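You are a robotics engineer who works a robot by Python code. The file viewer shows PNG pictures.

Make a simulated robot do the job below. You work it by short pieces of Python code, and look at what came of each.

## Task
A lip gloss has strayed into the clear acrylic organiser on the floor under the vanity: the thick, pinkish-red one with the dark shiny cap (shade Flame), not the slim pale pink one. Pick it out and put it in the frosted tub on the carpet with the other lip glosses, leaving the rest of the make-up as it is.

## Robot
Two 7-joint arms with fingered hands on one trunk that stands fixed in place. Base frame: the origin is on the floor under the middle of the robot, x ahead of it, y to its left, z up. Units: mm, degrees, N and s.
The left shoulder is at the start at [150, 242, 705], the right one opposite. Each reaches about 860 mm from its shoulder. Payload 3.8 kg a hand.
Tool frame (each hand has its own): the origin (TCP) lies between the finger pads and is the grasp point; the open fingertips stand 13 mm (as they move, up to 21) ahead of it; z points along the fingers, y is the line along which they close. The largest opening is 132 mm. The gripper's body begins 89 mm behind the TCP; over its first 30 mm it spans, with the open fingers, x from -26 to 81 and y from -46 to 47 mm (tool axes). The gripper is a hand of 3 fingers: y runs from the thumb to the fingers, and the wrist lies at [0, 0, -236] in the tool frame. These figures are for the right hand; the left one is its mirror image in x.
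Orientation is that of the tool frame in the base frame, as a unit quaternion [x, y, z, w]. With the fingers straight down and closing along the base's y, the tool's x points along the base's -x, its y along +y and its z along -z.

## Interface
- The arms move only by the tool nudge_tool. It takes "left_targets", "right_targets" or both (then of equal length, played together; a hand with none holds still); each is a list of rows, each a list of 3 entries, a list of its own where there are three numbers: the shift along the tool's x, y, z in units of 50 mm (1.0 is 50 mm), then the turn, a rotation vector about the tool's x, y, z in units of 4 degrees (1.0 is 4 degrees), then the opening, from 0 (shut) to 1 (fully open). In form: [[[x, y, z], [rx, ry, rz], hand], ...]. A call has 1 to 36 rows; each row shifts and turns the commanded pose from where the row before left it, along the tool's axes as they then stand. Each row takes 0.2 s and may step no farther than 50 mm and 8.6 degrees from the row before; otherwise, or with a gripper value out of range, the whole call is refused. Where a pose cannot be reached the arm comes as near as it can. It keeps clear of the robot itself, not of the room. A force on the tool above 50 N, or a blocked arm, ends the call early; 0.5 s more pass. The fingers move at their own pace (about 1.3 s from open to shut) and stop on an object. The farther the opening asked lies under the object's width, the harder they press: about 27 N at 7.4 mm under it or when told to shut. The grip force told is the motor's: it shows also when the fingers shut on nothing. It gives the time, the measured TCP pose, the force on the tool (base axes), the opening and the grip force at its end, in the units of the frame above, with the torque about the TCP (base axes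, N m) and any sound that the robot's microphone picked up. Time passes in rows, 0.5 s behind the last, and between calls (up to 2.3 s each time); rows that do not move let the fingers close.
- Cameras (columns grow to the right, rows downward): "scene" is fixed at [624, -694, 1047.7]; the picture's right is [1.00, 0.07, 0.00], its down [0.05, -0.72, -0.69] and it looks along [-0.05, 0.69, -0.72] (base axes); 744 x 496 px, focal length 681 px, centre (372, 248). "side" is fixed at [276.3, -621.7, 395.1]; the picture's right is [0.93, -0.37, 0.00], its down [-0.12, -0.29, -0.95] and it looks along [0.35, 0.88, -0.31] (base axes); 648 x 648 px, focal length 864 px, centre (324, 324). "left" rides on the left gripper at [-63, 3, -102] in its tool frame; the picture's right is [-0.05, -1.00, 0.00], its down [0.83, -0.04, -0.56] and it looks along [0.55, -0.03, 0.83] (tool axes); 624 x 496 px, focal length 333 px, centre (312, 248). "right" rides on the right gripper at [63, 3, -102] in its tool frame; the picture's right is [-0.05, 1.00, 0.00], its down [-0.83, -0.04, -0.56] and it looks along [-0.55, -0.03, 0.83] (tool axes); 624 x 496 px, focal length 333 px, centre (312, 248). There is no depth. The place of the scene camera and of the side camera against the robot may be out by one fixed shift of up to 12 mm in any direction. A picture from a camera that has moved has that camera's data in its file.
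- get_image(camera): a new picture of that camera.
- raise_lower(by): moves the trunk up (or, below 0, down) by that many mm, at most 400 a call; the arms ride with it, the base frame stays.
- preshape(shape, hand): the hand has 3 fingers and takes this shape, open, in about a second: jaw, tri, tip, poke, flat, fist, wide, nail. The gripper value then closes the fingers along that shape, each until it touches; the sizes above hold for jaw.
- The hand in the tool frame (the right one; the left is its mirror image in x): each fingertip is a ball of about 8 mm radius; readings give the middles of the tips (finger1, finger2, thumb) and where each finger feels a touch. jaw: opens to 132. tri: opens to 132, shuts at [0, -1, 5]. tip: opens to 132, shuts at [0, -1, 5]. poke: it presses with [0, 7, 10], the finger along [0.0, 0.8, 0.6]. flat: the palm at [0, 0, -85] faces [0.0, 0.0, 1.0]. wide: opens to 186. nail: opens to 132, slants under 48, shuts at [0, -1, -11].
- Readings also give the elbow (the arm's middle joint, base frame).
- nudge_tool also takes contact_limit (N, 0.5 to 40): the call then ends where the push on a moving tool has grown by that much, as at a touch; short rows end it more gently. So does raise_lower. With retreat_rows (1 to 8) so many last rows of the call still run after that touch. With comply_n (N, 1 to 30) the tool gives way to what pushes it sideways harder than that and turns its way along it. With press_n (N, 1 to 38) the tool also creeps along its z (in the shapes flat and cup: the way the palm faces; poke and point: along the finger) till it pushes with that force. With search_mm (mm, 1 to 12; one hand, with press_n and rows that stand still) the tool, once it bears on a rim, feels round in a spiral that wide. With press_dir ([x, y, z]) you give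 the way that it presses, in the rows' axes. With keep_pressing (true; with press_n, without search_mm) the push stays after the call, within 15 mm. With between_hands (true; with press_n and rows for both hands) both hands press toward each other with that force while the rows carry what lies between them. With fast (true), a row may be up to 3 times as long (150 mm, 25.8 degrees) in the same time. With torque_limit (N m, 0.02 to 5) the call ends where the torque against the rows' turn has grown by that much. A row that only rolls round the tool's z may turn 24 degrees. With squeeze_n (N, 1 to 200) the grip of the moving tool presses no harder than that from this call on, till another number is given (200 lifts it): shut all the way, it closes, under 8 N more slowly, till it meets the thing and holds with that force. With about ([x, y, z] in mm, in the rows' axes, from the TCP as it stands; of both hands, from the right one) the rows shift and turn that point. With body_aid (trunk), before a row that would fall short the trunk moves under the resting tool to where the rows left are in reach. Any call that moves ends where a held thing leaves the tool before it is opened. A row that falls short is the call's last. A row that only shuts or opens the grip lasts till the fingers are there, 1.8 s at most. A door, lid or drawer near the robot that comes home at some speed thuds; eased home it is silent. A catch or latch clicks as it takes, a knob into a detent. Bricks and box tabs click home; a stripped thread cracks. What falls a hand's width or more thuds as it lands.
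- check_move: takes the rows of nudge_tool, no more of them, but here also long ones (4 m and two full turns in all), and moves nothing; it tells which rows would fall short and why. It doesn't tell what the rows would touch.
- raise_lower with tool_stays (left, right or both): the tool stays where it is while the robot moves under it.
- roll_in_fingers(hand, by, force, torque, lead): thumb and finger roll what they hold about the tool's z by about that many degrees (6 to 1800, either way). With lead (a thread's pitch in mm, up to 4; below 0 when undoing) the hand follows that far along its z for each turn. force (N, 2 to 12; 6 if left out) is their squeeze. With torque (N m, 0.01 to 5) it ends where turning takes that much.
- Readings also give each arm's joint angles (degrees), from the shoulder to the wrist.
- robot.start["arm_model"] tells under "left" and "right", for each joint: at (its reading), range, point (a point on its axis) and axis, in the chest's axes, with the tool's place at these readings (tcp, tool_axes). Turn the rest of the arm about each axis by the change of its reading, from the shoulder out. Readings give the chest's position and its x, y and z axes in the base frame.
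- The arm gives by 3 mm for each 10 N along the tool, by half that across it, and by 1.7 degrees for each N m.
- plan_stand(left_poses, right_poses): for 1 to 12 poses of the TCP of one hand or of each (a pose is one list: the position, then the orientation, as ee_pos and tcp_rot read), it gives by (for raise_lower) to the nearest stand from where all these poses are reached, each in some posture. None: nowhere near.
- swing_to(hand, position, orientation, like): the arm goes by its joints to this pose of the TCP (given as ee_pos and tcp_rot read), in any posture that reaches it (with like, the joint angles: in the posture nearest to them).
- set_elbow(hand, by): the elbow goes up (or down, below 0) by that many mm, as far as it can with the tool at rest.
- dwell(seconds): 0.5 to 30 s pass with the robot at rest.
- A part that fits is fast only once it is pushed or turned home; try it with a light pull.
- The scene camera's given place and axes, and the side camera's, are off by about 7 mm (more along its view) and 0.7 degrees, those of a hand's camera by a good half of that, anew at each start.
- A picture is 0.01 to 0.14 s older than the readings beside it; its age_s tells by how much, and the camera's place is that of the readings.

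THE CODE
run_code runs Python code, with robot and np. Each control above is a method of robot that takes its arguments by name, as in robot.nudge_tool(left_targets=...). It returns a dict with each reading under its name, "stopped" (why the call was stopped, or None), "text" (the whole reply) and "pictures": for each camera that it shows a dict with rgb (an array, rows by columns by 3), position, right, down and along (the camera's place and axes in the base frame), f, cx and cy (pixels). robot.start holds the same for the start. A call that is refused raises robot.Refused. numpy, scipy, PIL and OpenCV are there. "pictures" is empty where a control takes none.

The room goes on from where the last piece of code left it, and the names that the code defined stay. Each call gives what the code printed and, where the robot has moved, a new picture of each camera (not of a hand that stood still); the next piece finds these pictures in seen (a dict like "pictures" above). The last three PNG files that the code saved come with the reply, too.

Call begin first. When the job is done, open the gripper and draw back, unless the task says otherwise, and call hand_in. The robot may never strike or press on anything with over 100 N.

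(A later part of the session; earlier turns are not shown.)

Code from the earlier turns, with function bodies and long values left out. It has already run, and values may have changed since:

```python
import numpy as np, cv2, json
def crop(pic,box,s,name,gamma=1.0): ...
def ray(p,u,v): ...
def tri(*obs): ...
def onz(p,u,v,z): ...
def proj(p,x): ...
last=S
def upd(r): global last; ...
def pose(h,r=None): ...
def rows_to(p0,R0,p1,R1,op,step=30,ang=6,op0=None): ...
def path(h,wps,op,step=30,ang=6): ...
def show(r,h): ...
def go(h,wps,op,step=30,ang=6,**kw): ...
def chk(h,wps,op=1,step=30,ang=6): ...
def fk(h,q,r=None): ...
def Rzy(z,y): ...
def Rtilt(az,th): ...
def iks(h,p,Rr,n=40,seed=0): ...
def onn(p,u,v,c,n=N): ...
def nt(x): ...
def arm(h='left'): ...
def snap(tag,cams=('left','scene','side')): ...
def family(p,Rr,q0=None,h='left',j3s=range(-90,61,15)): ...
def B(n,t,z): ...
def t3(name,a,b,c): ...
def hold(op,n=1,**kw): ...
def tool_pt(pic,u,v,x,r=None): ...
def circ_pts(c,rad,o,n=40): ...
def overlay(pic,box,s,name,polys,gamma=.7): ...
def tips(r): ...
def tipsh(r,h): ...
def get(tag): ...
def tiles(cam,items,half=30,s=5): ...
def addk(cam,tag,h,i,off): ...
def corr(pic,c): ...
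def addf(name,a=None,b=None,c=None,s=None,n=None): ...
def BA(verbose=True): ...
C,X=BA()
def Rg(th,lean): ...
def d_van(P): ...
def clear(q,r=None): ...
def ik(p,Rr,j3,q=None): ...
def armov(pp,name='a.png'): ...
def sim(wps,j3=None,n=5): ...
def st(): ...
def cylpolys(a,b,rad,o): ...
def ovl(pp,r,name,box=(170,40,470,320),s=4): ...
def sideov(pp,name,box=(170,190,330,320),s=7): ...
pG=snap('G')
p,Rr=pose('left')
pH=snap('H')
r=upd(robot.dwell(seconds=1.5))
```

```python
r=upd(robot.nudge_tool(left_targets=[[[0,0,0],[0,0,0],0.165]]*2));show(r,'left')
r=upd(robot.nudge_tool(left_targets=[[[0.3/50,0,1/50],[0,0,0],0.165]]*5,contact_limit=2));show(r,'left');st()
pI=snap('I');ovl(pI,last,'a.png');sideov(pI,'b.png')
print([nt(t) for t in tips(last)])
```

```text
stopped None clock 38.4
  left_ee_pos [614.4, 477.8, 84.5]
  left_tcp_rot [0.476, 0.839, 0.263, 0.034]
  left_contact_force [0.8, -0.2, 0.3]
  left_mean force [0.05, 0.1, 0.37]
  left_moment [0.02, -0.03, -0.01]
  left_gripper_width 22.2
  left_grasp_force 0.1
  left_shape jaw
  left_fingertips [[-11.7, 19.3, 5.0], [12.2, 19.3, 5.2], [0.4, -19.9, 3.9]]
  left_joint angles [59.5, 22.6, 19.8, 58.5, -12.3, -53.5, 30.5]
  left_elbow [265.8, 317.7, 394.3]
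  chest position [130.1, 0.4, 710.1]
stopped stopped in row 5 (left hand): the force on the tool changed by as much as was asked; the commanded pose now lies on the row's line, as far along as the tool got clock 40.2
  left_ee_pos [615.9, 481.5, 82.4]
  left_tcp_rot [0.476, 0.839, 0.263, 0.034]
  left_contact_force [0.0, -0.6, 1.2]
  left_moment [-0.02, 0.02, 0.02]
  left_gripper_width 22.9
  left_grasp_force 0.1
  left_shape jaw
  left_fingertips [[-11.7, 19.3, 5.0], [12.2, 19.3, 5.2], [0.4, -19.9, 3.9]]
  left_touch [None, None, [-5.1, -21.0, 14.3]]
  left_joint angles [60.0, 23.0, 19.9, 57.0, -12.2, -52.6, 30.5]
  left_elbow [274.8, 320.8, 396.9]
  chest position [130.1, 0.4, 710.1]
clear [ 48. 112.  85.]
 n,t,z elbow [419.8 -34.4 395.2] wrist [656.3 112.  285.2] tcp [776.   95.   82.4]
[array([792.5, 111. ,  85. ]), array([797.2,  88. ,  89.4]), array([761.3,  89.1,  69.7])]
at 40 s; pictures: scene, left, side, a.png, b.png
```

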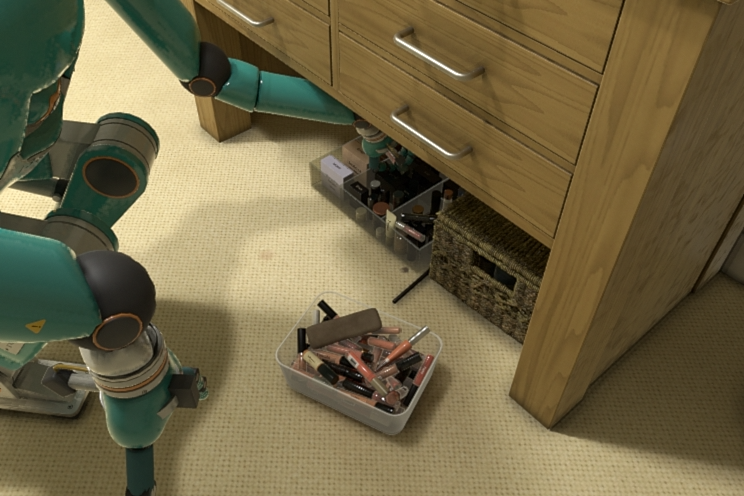

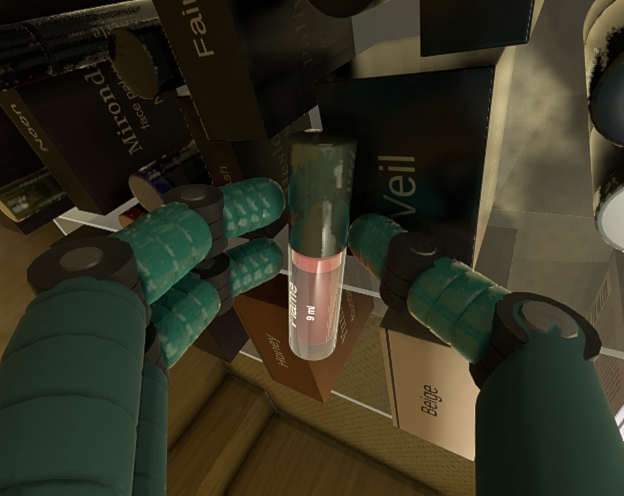

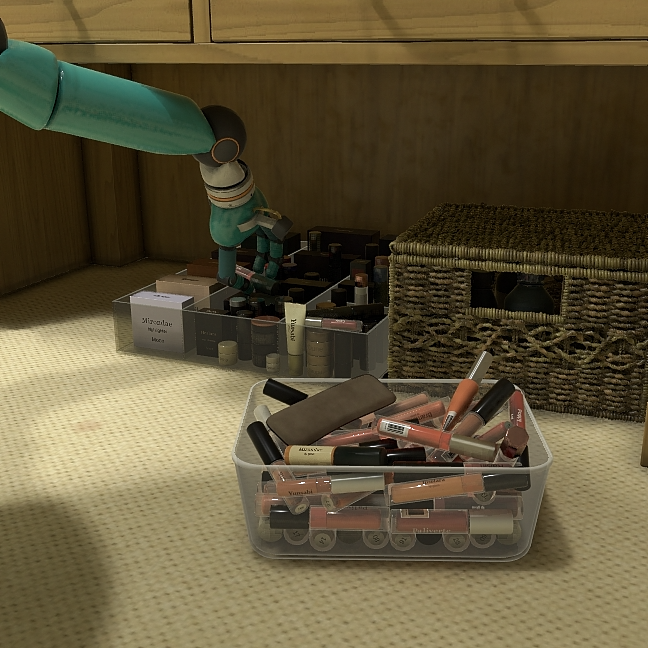

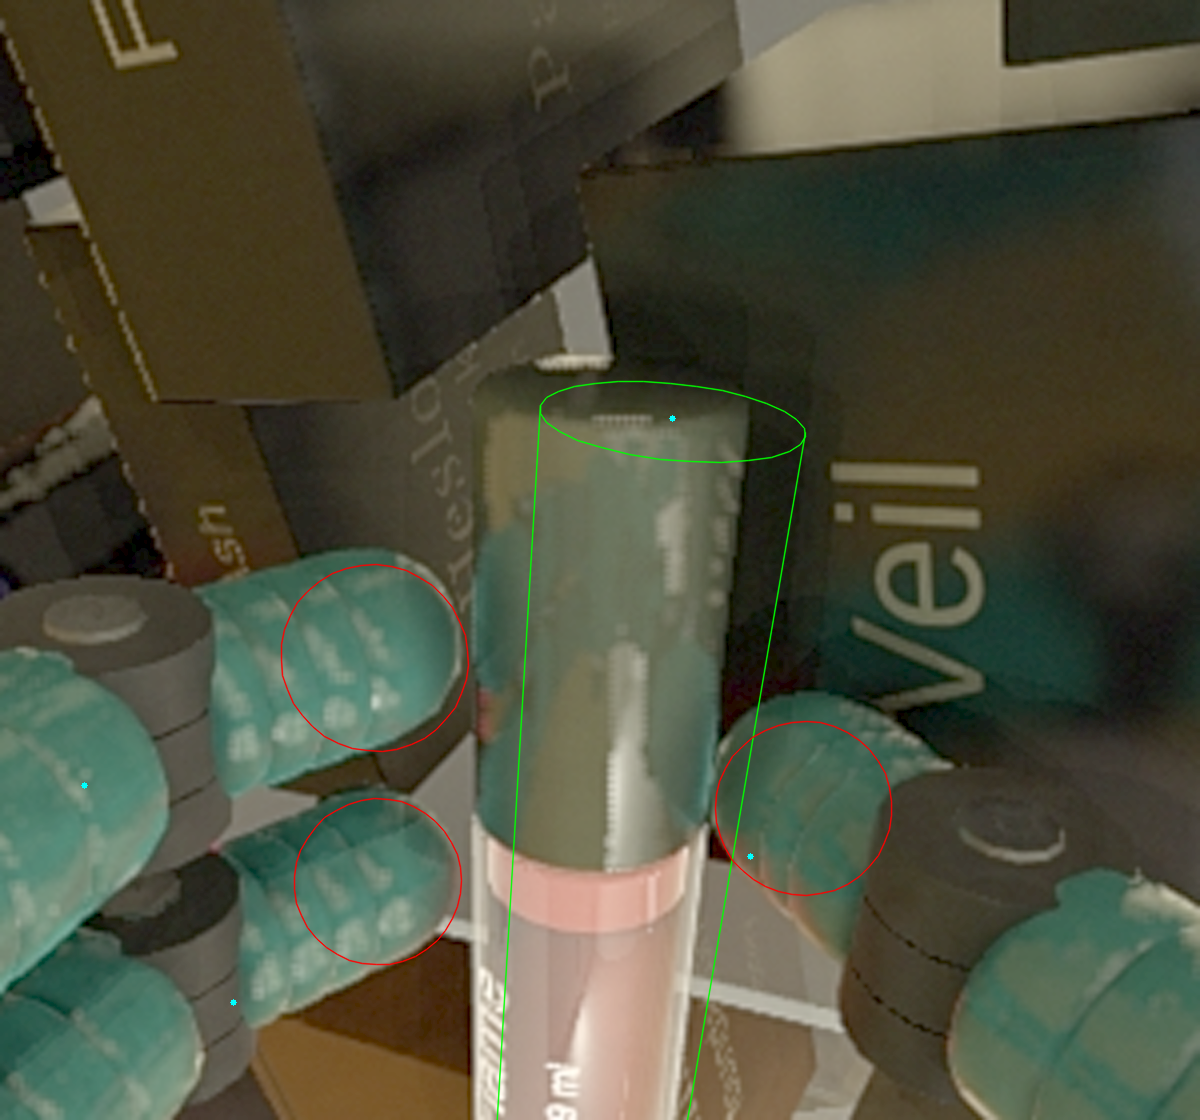

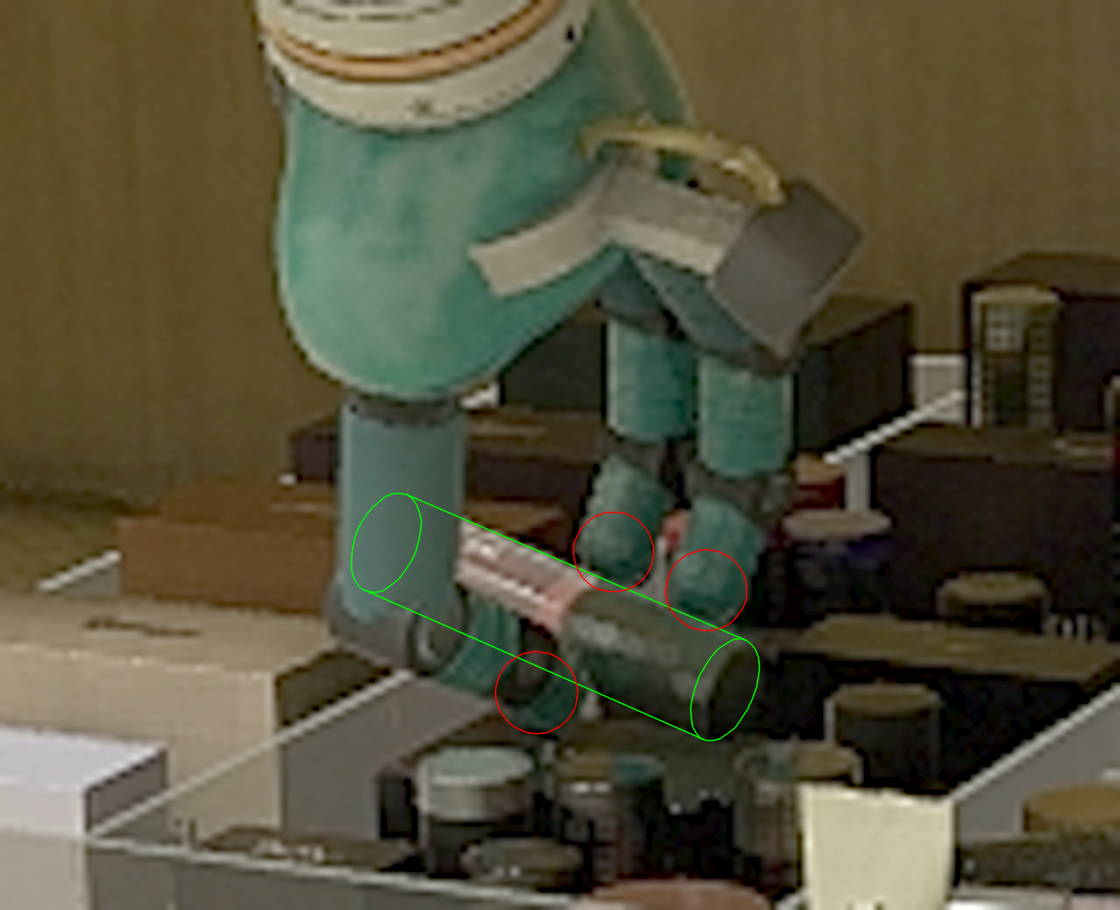

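```python
r=upd(robot.nudge_tool(left_targets=[[[0,0,0],[0,0,0],0.0]]*5,squeeze_n=7));show(r,'left');st()
pJ=snap('J');ovl(pJ,last,'a.png')
```

```text
stopped None clock 41.7
  left_ee_pos [615.9, 481.3, 82.1]
  left_tcp_rot [0.476, 0.838, 0.264, 0.035]
  left_contact_force [0.1, 0.4, 1.5]
  left_mean force [-0.03, 0.13, 0.36]
  left_moment [0.01, 0.01, -0.02]
  left_gripper_width 17.0
  left_grasp_force 6.9
  left_shape jaw
  left_fingertips [[-11.9, 16.9, 4.7], [11.3, 16.0, 4.9], [-0.2, -16.8, 4.2]]
  left_touch [[-12.1, 11.5, 5.4], [11.3, 10.0, 6.2], [-0.5, -10.1, 4.8]]
  left_joint angles [60.0, 23.0, 19.9, 56.9, -12.3, -52.5, 30.5]
  left_elbow [274.8, 320.8, 396.9]
  chest position [130.1, 0.4, 710.1]
clear [ 49. 112.  85.]
 n,t,z elbow [419.8 -34.4 395.2] wrist [656.2 111.8 284.7] tcp [775.8  95.2  82.1]
at 42 s; pictures: scene, left, side, a.png
```

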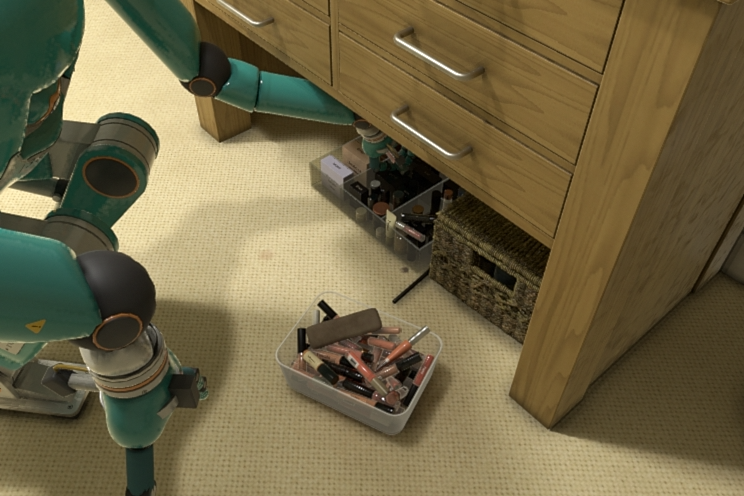

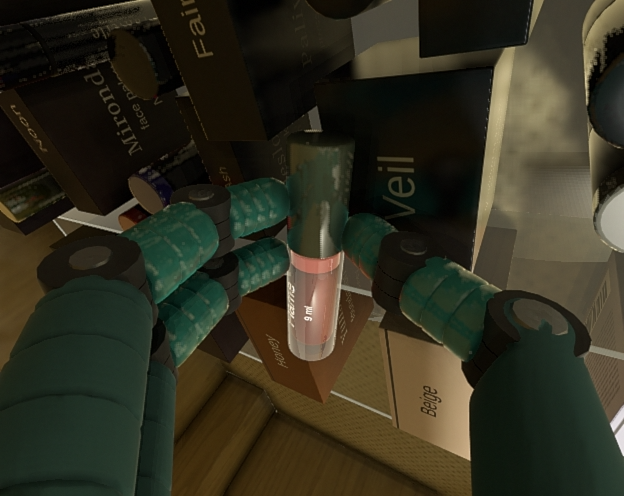

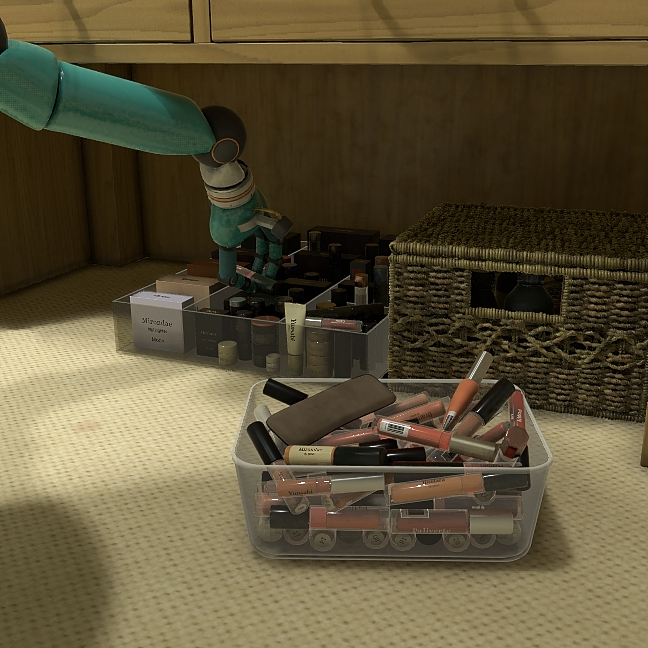

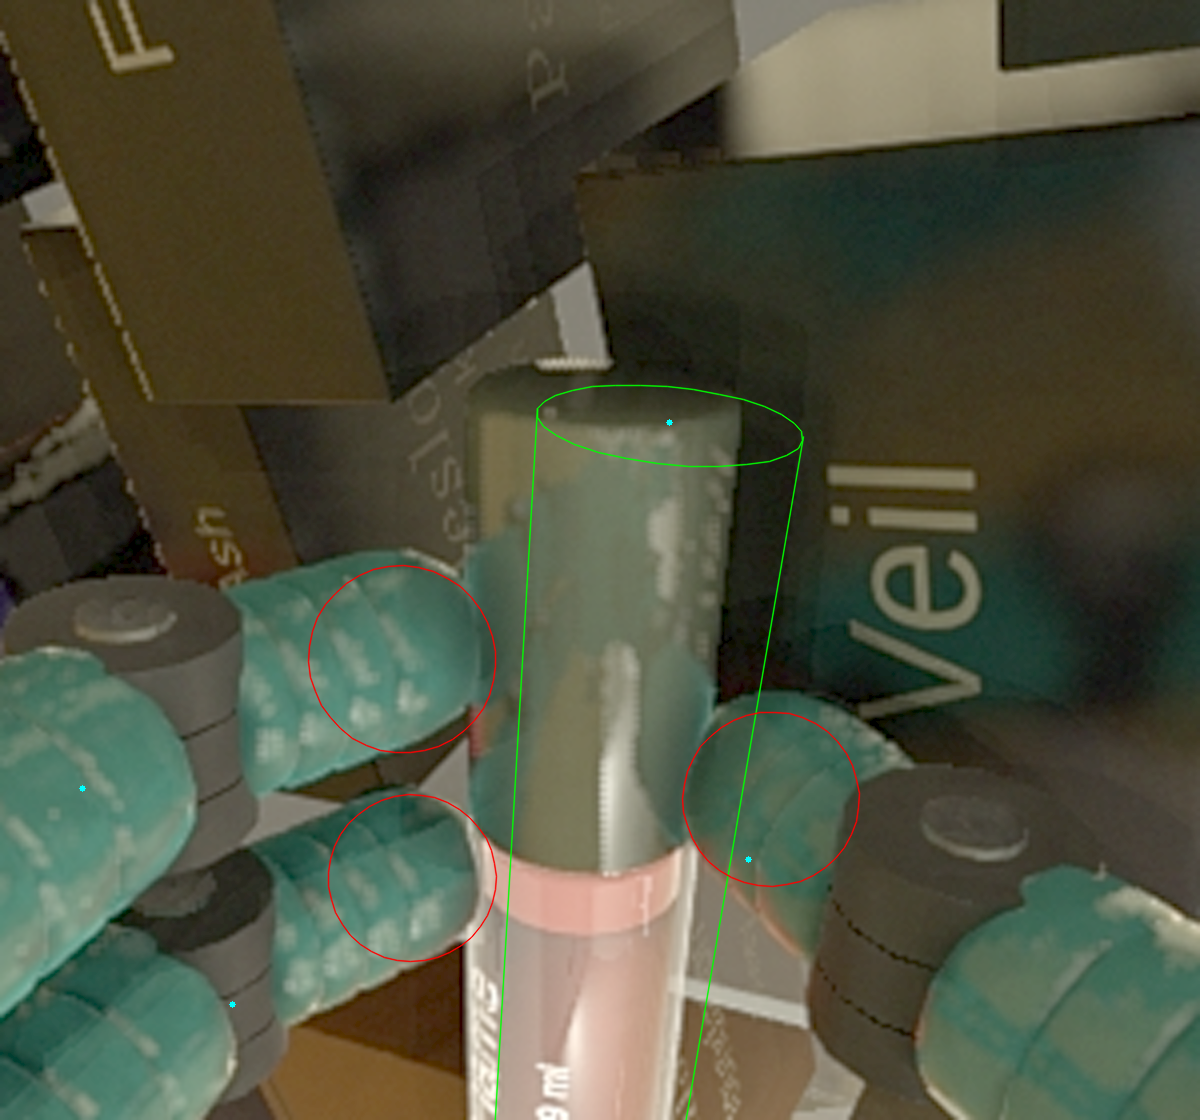

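```python
wp=[(B(764,95,100),Rg(34,0))]
sim(wp,n=3)
r=go('left',wp,0.0,3,1,squeeze_n=10);st()
pK=snap('K');sideov(pK,'b.png')
```

```text
0.0 [ 53. 123.  83.] [646.  109.8 287.4] [ 58.  22.  20.  61. -14. -53.  31.]
   0.0 [ 56. 134.  80.] [636.4 107.8 289.9] [ 56.  21.  20.  64. -15. -53.  32.]
   0.0 [ 58. 144.  78.] [626.9 105.7 292.1] [ 55.  20.  20.  67. -16. -52.  32.]
stopped None clock 43.8
  left_ee_pos [607.7, 471.6, 100.7]
  left_tcp_rot [0.477, 0.824, 0.301, 0.055]
  left_contact_force [0.0, -0.1, -0.6]
  left_moment [-0.02, 0.02, 0.03]
  left_gripper_width 16.7
  left_grasp_force 9.6
  left_shape jaw
  left_fingertips [[-11.9, 16.9, 4.7], [11.3, 16.0, 4.9], [-0.3, -16.0, 4.6]]
  left_touch [[-11.4, 11.3, 5.4], [11.3, 10.2, 5.5], [0.1, -9.6, 5.0]]
  left_joint angles [54.2, 20.2, 19.1, 67.8, -16.0, -52.7, 32.6]
  left_elbow [238.2, 315.1, 384.5]
  chest position [130.1, 0.4, 710.1]
clear [ 58. 144.  78.]
 n,t,z elbow [390.3 -55.3 382.8] wrist [625.8 105.3 292.4] tcp [763.2  96.2 100.7]
at 44 s; pictures: scene, left, side, b.png
```

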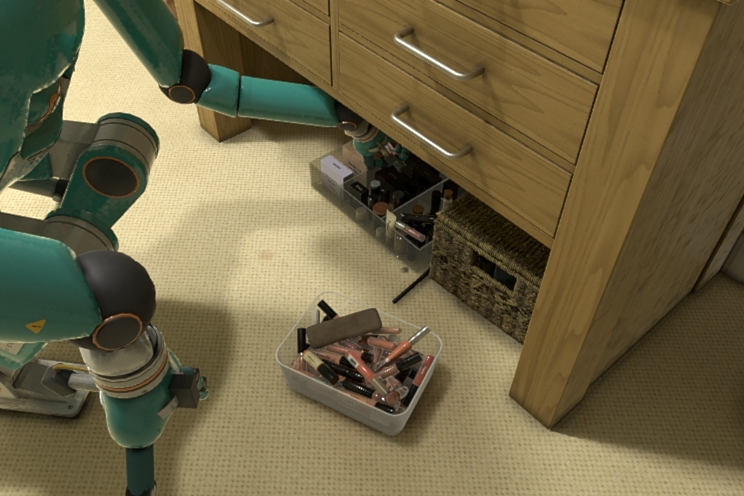

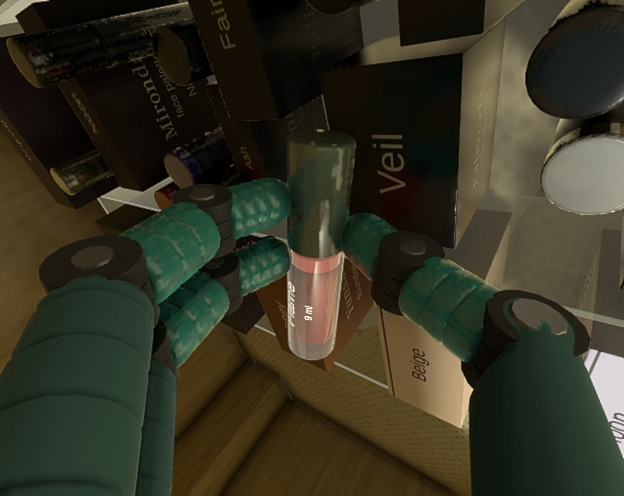

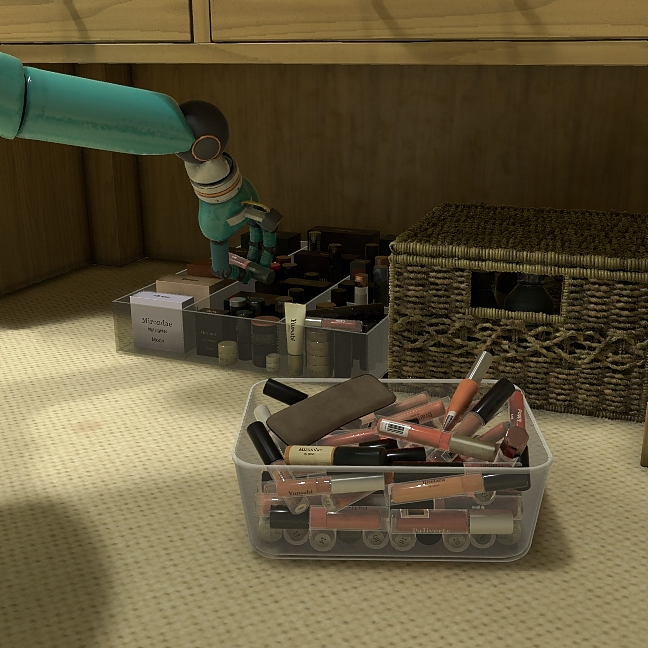

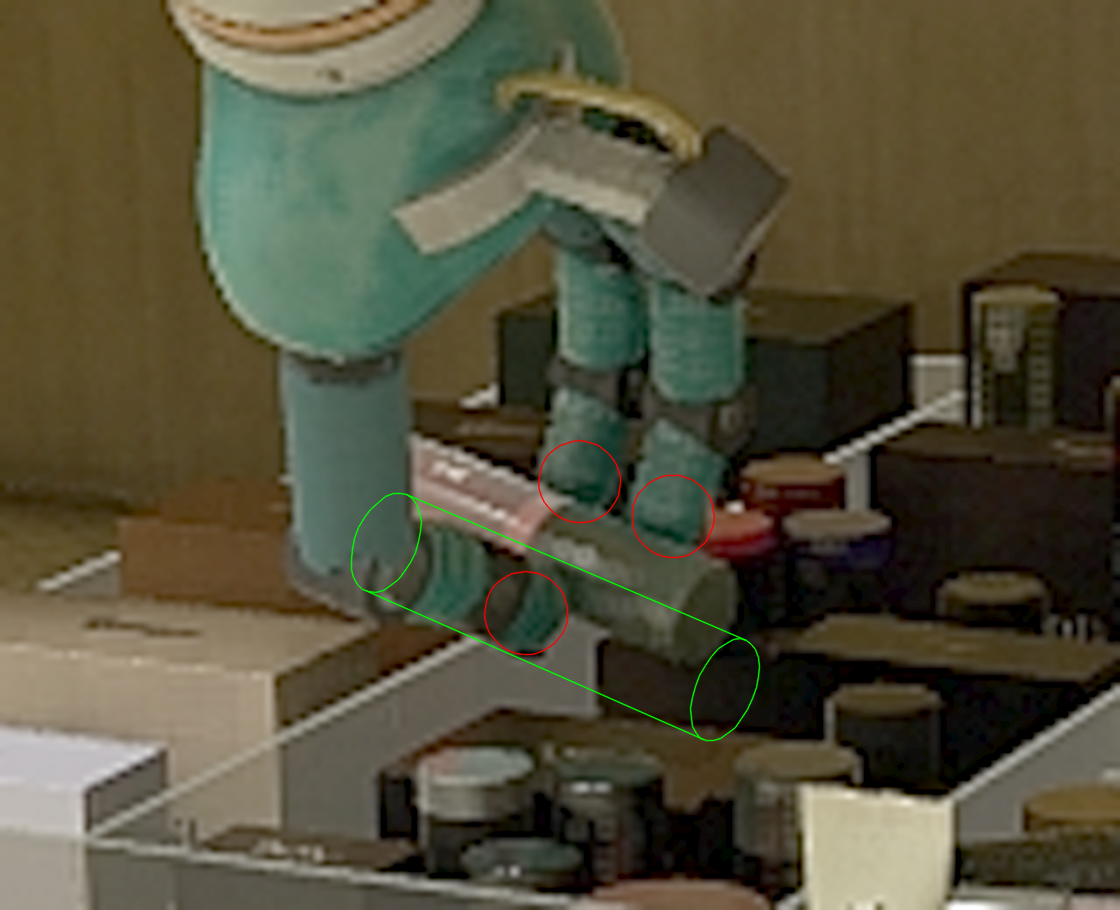

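```python
r=go('left',[(B(750,93,126),Rg(42,0)),(B(690,95,142),Rg(44,0))],0.0,7,2);st()
wp=[(B(600,110,165),Rg(44,0))]
sim(wp,n=3);chk('left',wp,0,10,3)
r=go('left',wp,0.0,10,2);st()
```

```text
stopped None clock 47.1
  left_ee_pos [554.9, 423.5, 141.6]
  left_tcp_rot [0.471, 0.795, 0.37, 0.094]
  left_contact_force [0.0, -0.6, -0.7]
  left_moment [-0.01, -0.01, -0.02]
  left_gripper_width 16.7
  left_grasp_force 10.4
  left_shape jaw
  left_fingertips [[-11.9, 16.9, 4.7], [11.3, 16.0, 4.9], [-0.3, -16.0, 4.6]]
  left_touch [[-11.6, 11.0, 6.1], [11.0, 9.5, 6.4], [-0.3, -10.3, 5.2]]
  left_joint angles [40.3, 10.0, 16.0, 91.2, -28.3, -52.5, 37.5]
  left_elbow [144.4, 280.0, 365.1]
  chest position [130.1, 0.4, 710.1]
clear [ 70. 234.  70.]
 n,t,z elbow [298.3 -94.8 367.2] wrist [524.4  92.  308.5] tcp [691.8  92.9 141.6]
   0.0 [ 83. 264.  83.] [494.2  98.6 316.5] [ 38.   5.  16.  96. -32. -54.  36.]
   0.0 [105. 296. 105.] [463.4 104.  324.1] [ 36.  -1.  16. 101. -36. -54.  34.]
   0.0 [131. 329. 131.] [432.6 109.4 331.7] [ 34.  -8.  16. 105. -40. -52.  32.]
every row is in reach
left fingertips at the last pose, as now bent (base frame): [[522.0, 343.0, 170.0], [508.0, 362.0, 174.0], [492.0, 343.0, 150.0]]
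stopped None clock 49.5
  left_ee_pos [499.6, 346.7, 164.9]
  left_tcp_rot [0.471, 0.794, 0.372, 0.099]
  left_contact_force [-0.6, -0.2, -0.8]
  left_moment [-0.01, -0.02, -0.02]
  left_gripper_width 16.6
  left_grasp_force 10.1
  left_shape jaw
  left_fingertips [[-11.5, 16.5, 5.2], [12.3, 15.2, 5.1], [-0.4, -16.5, 4.3]]
  left_touch [[-12.3, 9.7, 6.6], [11.0, 10.5, 5.2], [0.2, -10.8, 5.1]]
  left_joint angles [31.6, -1.2, 9.6, 105.1, -38.5, -56.5, 38.8]
  left_elbow [82.9, 222.4, 374.0]
  chest position [130.1, 0.4, 710.1]
clear [134. 310. 134.]
 n,t,z elbow [216.3 -98.4 373.8] wrist [430.2 106.1 330.5] tcp [598.4 108.1 164.9]
at 49 s; pictures: scene, left, side
```

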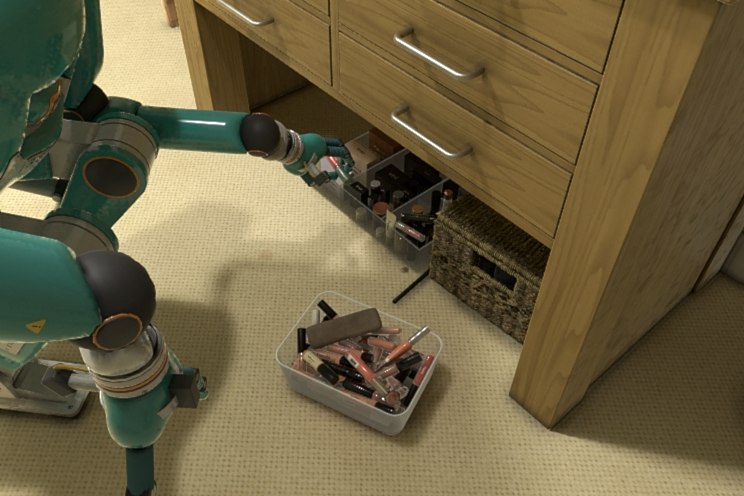

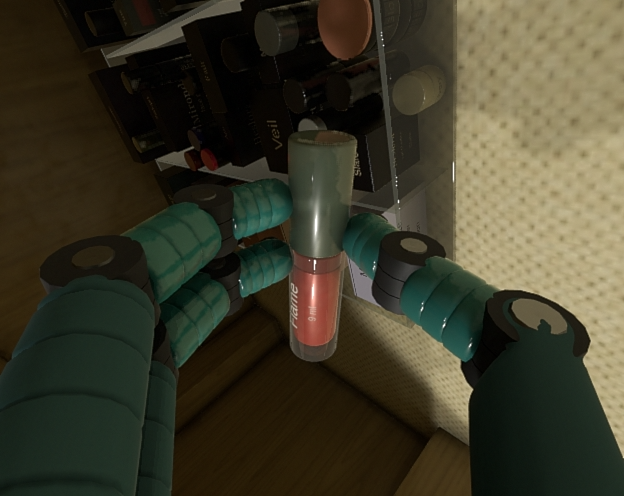

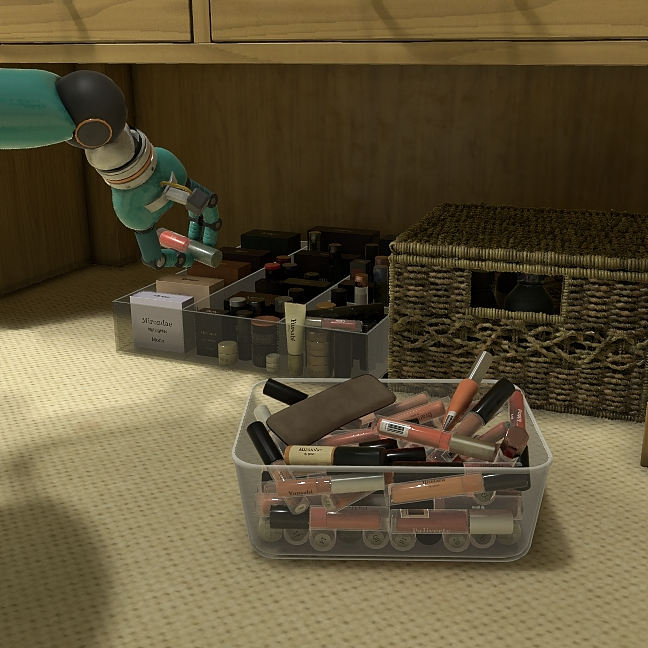

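```python
wp=[(B(480,170,205),Rtilt(20,25))]
sim(wp,n=4);chk('left',wp,0,12,3)
r=go('left',wp,0.0,12,3);st()
wp=[(np.array([500,60,225.]),Rtilt(0,15))]
sim(wp,n=4);chk('left',wp,0,12,3)
```

```text
0.0 [141. 328. 141.] [417.7 110.8 356.1] [ 31.  -5.  10. 111. -33. -60.  30.]
   0.0 [151. 345. 151.] [406.8 115.7 379.2] [ 30.  -9.  10. 116. -28. -65.  22.]
   0.0 [161. 360. 161.] [397.4 121.4 400.3] [ 30. -13.  10. 120. -24. -70.  15.]
   0.0 [169. 373. 169.] [389.5 127.8 419.1] [ 31. -17.  10. 123. -22. -76.  10.]
every row is in reach
left fingertips at the last pose, as now bent (base frame): [[481.0, 213.0, 207.0], [472.0, 235.0, 207.0], [448.0, 213.0, 194.0]]
stopped None clock 52.4
  left_ee_pos [462.4, 217.1, 205.2]
  left_tcp_rot [0.559, 0.8, 0.179, 0.126]
  left_contact_force [0.1, 0.3, -0.8]
  left_moment [-0.02, 0.03, 0.0]
  left_gripper_width 16.6
  left_grasp_force 10.1
  left_shape jaw
  left_fingertips [[-11.5, 16.5, 5.2], [12.3, 15.2, 5.1], [-0.4, -16.5, 4.3]]
  left_touch [[-12.1, 10.2, 6.1], [10.7, 9.6, 5.0], [0.1, -10.9, 5.7]]
  left_joint angles [29.6, -4.8, 1.3, 122.7, -18.4, -79.7, 22.2]
  left_elbow [69.9, 198.1, 380.3]
  chest position [130.1, 0.4, 710.4]
clear [169. 334. 169.]
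 n,t,z elbow [191.1 -92.2 379.6] wrist [388.6 128.9 419.1] tcp [480.5 173.5 205.2]
   0.0 [178. 347. 178.] [379.7 163.3 428.1] [ 34. -11.   1. 121. -22. -82.  15.]
   0.0 [187. 356. 187.] [370.6 197.  436.9] [ 38. -16.   1. 118. -25. -85.   9.]
   0.0 [196. 362. 196.] [361.6 231.9 445.3] [ 42. -20.   1. 114. -28. -87.   5.]
   0.0 [205. 364. 205.] [352.8 267.9 453.2] [ 47. -23.   1. 109. -30. -89.   2.]
every row is in reach
left fingertips at the last pose, as now bent (base frame): [[515.0, 49.0, 224.0], [514.0, 73.0, 224.0], [483.0, 61.0, 217.0]]
at 52 s; pictures: scene, left, side
```

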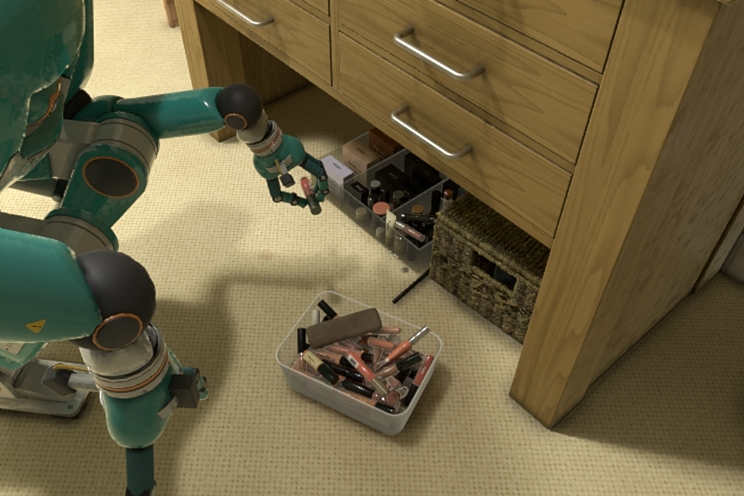

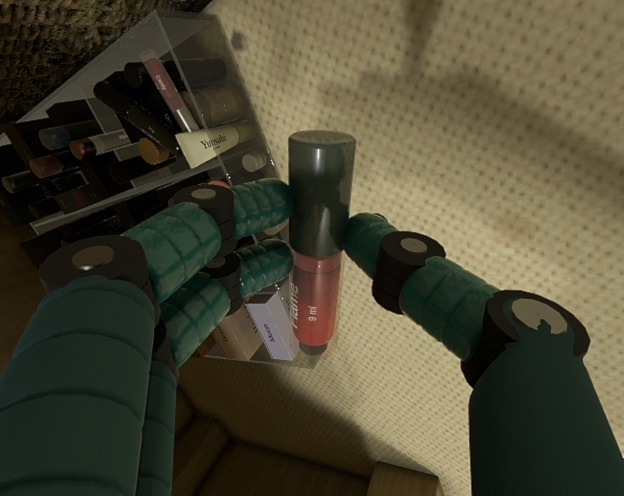

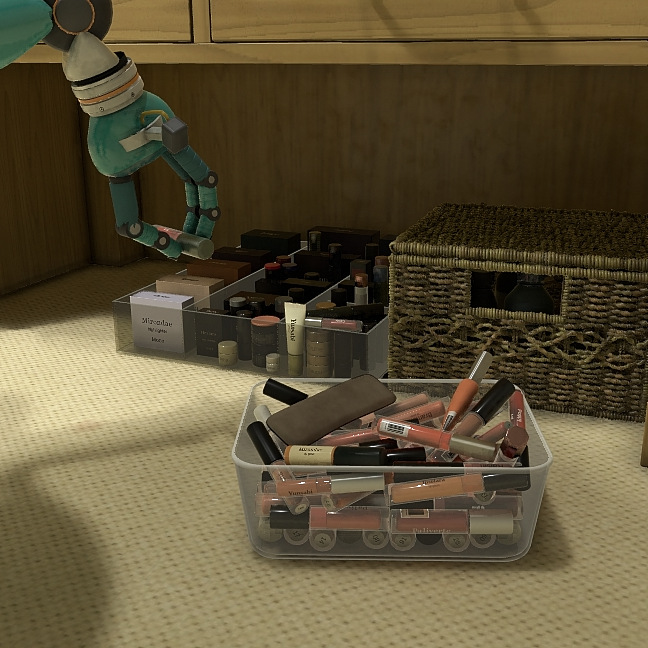

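```python
r=upd(robot.set_elbow(hand='left',by=35));show(r,'left');st()
wp=[(np.array([520,40,225.]),Rtilt(0,15))]
sim(wp,n=4);chk('left',wp,0,12,3)
```

```text
stopped None clock 54.2
  left_ee_pos [462.2, 217.4, 204.7]
  left_tcp_rot [0.559, 0.801, 0.174, 0.127]
  left_contact_force [-0.5, 0.3, -1.1]
  left_moment [-0.01, -0.02, 0.0]
  left_gripper_width 16.1
  left_grasp_force 9.9
  left_shape jaw
  left_fingertips [[-11.5, 16.5, 5.2], [12.4, 16.0, 4.8], [-0.4, -16.5, 4.3]]
  left_touch [[-12.1, 10.3, 5.6], [11.1, 10.2, 5.4], [-0.4, -11.5, 5.8]]
  left_joint angles [40.1, 40.3, -29.7, 123.2, 1.1, -87.7, 71.5]
  left_elbow [175.7, 412.8, 413.3]
  chest position [130.4, -0.1, 710.8]
clear [109. 108. 168.]
 n,t,z elbow [ 414.9 -169.   415.3] wrist [390.2 129.1 419.1] tcp [480.5 173.1 204.7]
   0.0 [131. 129. 177.] [381.4 169.5 428.2] [ 45.  33. -30. 120.   2. -92.  64.]
   0.0 [149. 148. 186.] [371.7 210.7 436.9] [ 50.  26. -30. 116.   2. -95.  56.]
   0.0 [167. 162. 196.] [362.2 252.9 445.3] [ 55.  20. -30. 111.   2. -98.  50.]
   0.0 [182. 174. 205.] [352.7 296.2 453.2] [ 61.  15. -30. 104.   3. -99.  45.]
every row is in reach
left fingertips at the last pose, as now bent (base frame): [[536.0, 28.0, 224.0], [536.0, 52.0, 224.0], [503.0, 40.0, 216.0]]
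at 54 s; pictures: scene, side
```

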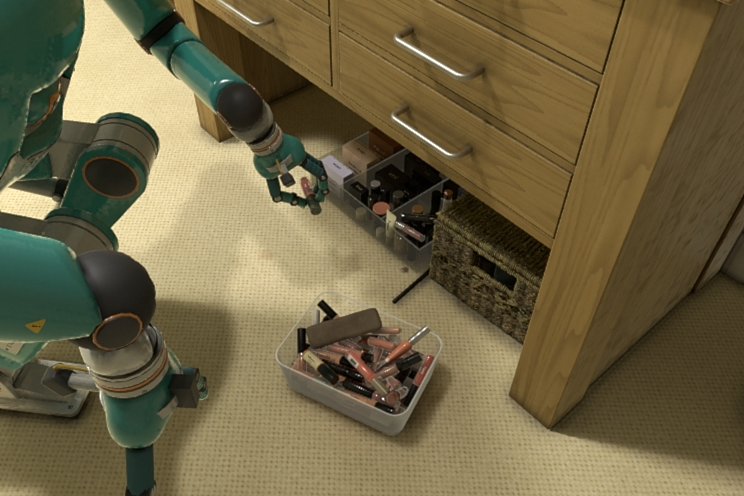

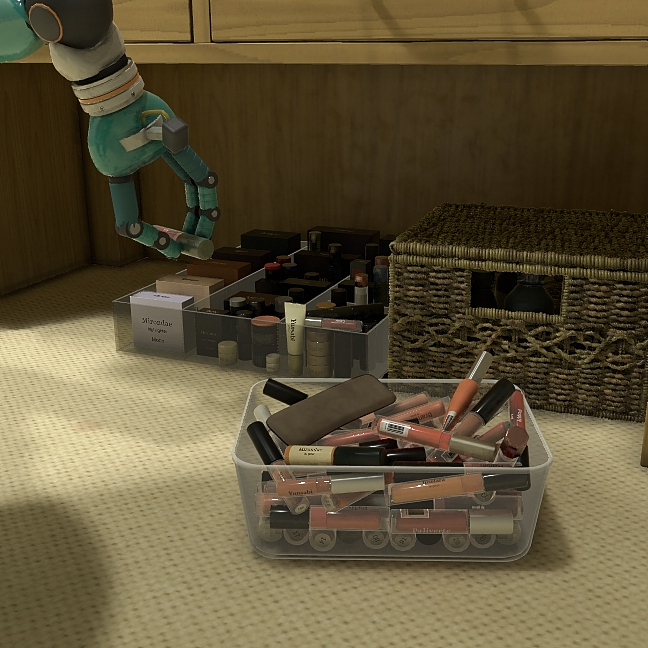

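```python
r=go('left',wp,0.0,12,3);st()
pM=snap('M')
wp=[(np.array([530,-50,215.]),Rtilt(0,15))]
sim(wp,n=2)
r=go('left',wp,0.0,12,3);st()
pN=snap('N')
crop(pM['left'],(100,0,624,330),2.5,'a.png',0.8)
crop(pN['scene'],(265,280,455,440),6,'b.png',0.8)
crop(pN['side'],(220,330,570,580),3.5,'c.png',0.8)
```

```text
stopped None clock 57.9
  left_ee_pos [518.1, 39.9, 225.1]
  left_tcp_rot [0.702, 0.7, 0.094, 0.092]
  left_contact_force [-0.4, -0.1, -1.2]
  left_moment [-0.03, 0.01, 0.03]
  left_gripper_width 15.7
  left_grasp_force 9.7
  left_shape jaw
  left_fingertips [[-11.5, 16.5, 5.2], [12.4, 16.0, 4.8], [-0.4, -16.5, 4.3]]
  left_touch [[-12.2, 11.1, 6.1], [10.8, 9.4, 5.8], [-0.4, -10.5, 6.8]]
  left_joint angles [66.4, 23.4, -39.2, 104.9, 12.4, -98.0, 56.9]
  left_elbow [298.6, 284.8, 395.4]
  chest position [130.5, -0.1, 710.3]
clear [130. 122. 207.]
 n,t,z elbow [413.5   8.  398.2] wrist [350.9 295.3 453.3] tcp [394.6 338.1 225.1]
   0.0 [167. 162. 235.] [323.3 331.  448.2] [ 69.  15. -39.  97.   8. -97.  56.]
   0.0 [197. 200. 262.] [296.1 366.9 443.2] [ 72.   8. -39.  89.   4. -95.  56.]
stopped None clock 59.9
  left_ee_pos [530.2, -48.8, 214.6]
  left_tcp_rot [0.701, 0.701, 0.092, 0.094]
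  left_contact_force [-0.2, -0.7, 0.2]
  left_moment [-0.01, 0.0, 0.01]
  left_gripper_width 15.7
  left_grasp_force 10.1
  left_shape jaw
  left_fingertips [[-11.5, 16.5, 5.2], [12.4, 16.0, 4.8], [-0.4, -16.5, 4.3]]
  left_touch [[-12.1, 11.3, 6.3], [11.0, 10.2, 6.1], [-0.1, -9.3, 6.0]]
  left_joint angles [73.7, 11.2, -42.6, 89.0, 8.1, -94.9, 59.5]
  left_elbow [316.5, 205.7, 402.9]
  chest position [130.5, -0.1, 710.3]
clear [178. 186. 260.]
 n,t,z elbow [371.5  78.  405.4] wrist [297.8 365.5 442.7] tcp [340.4 409.4 214.6]
at 60 s; pictures: scene, left, side, a.png, b.png, c.png
```

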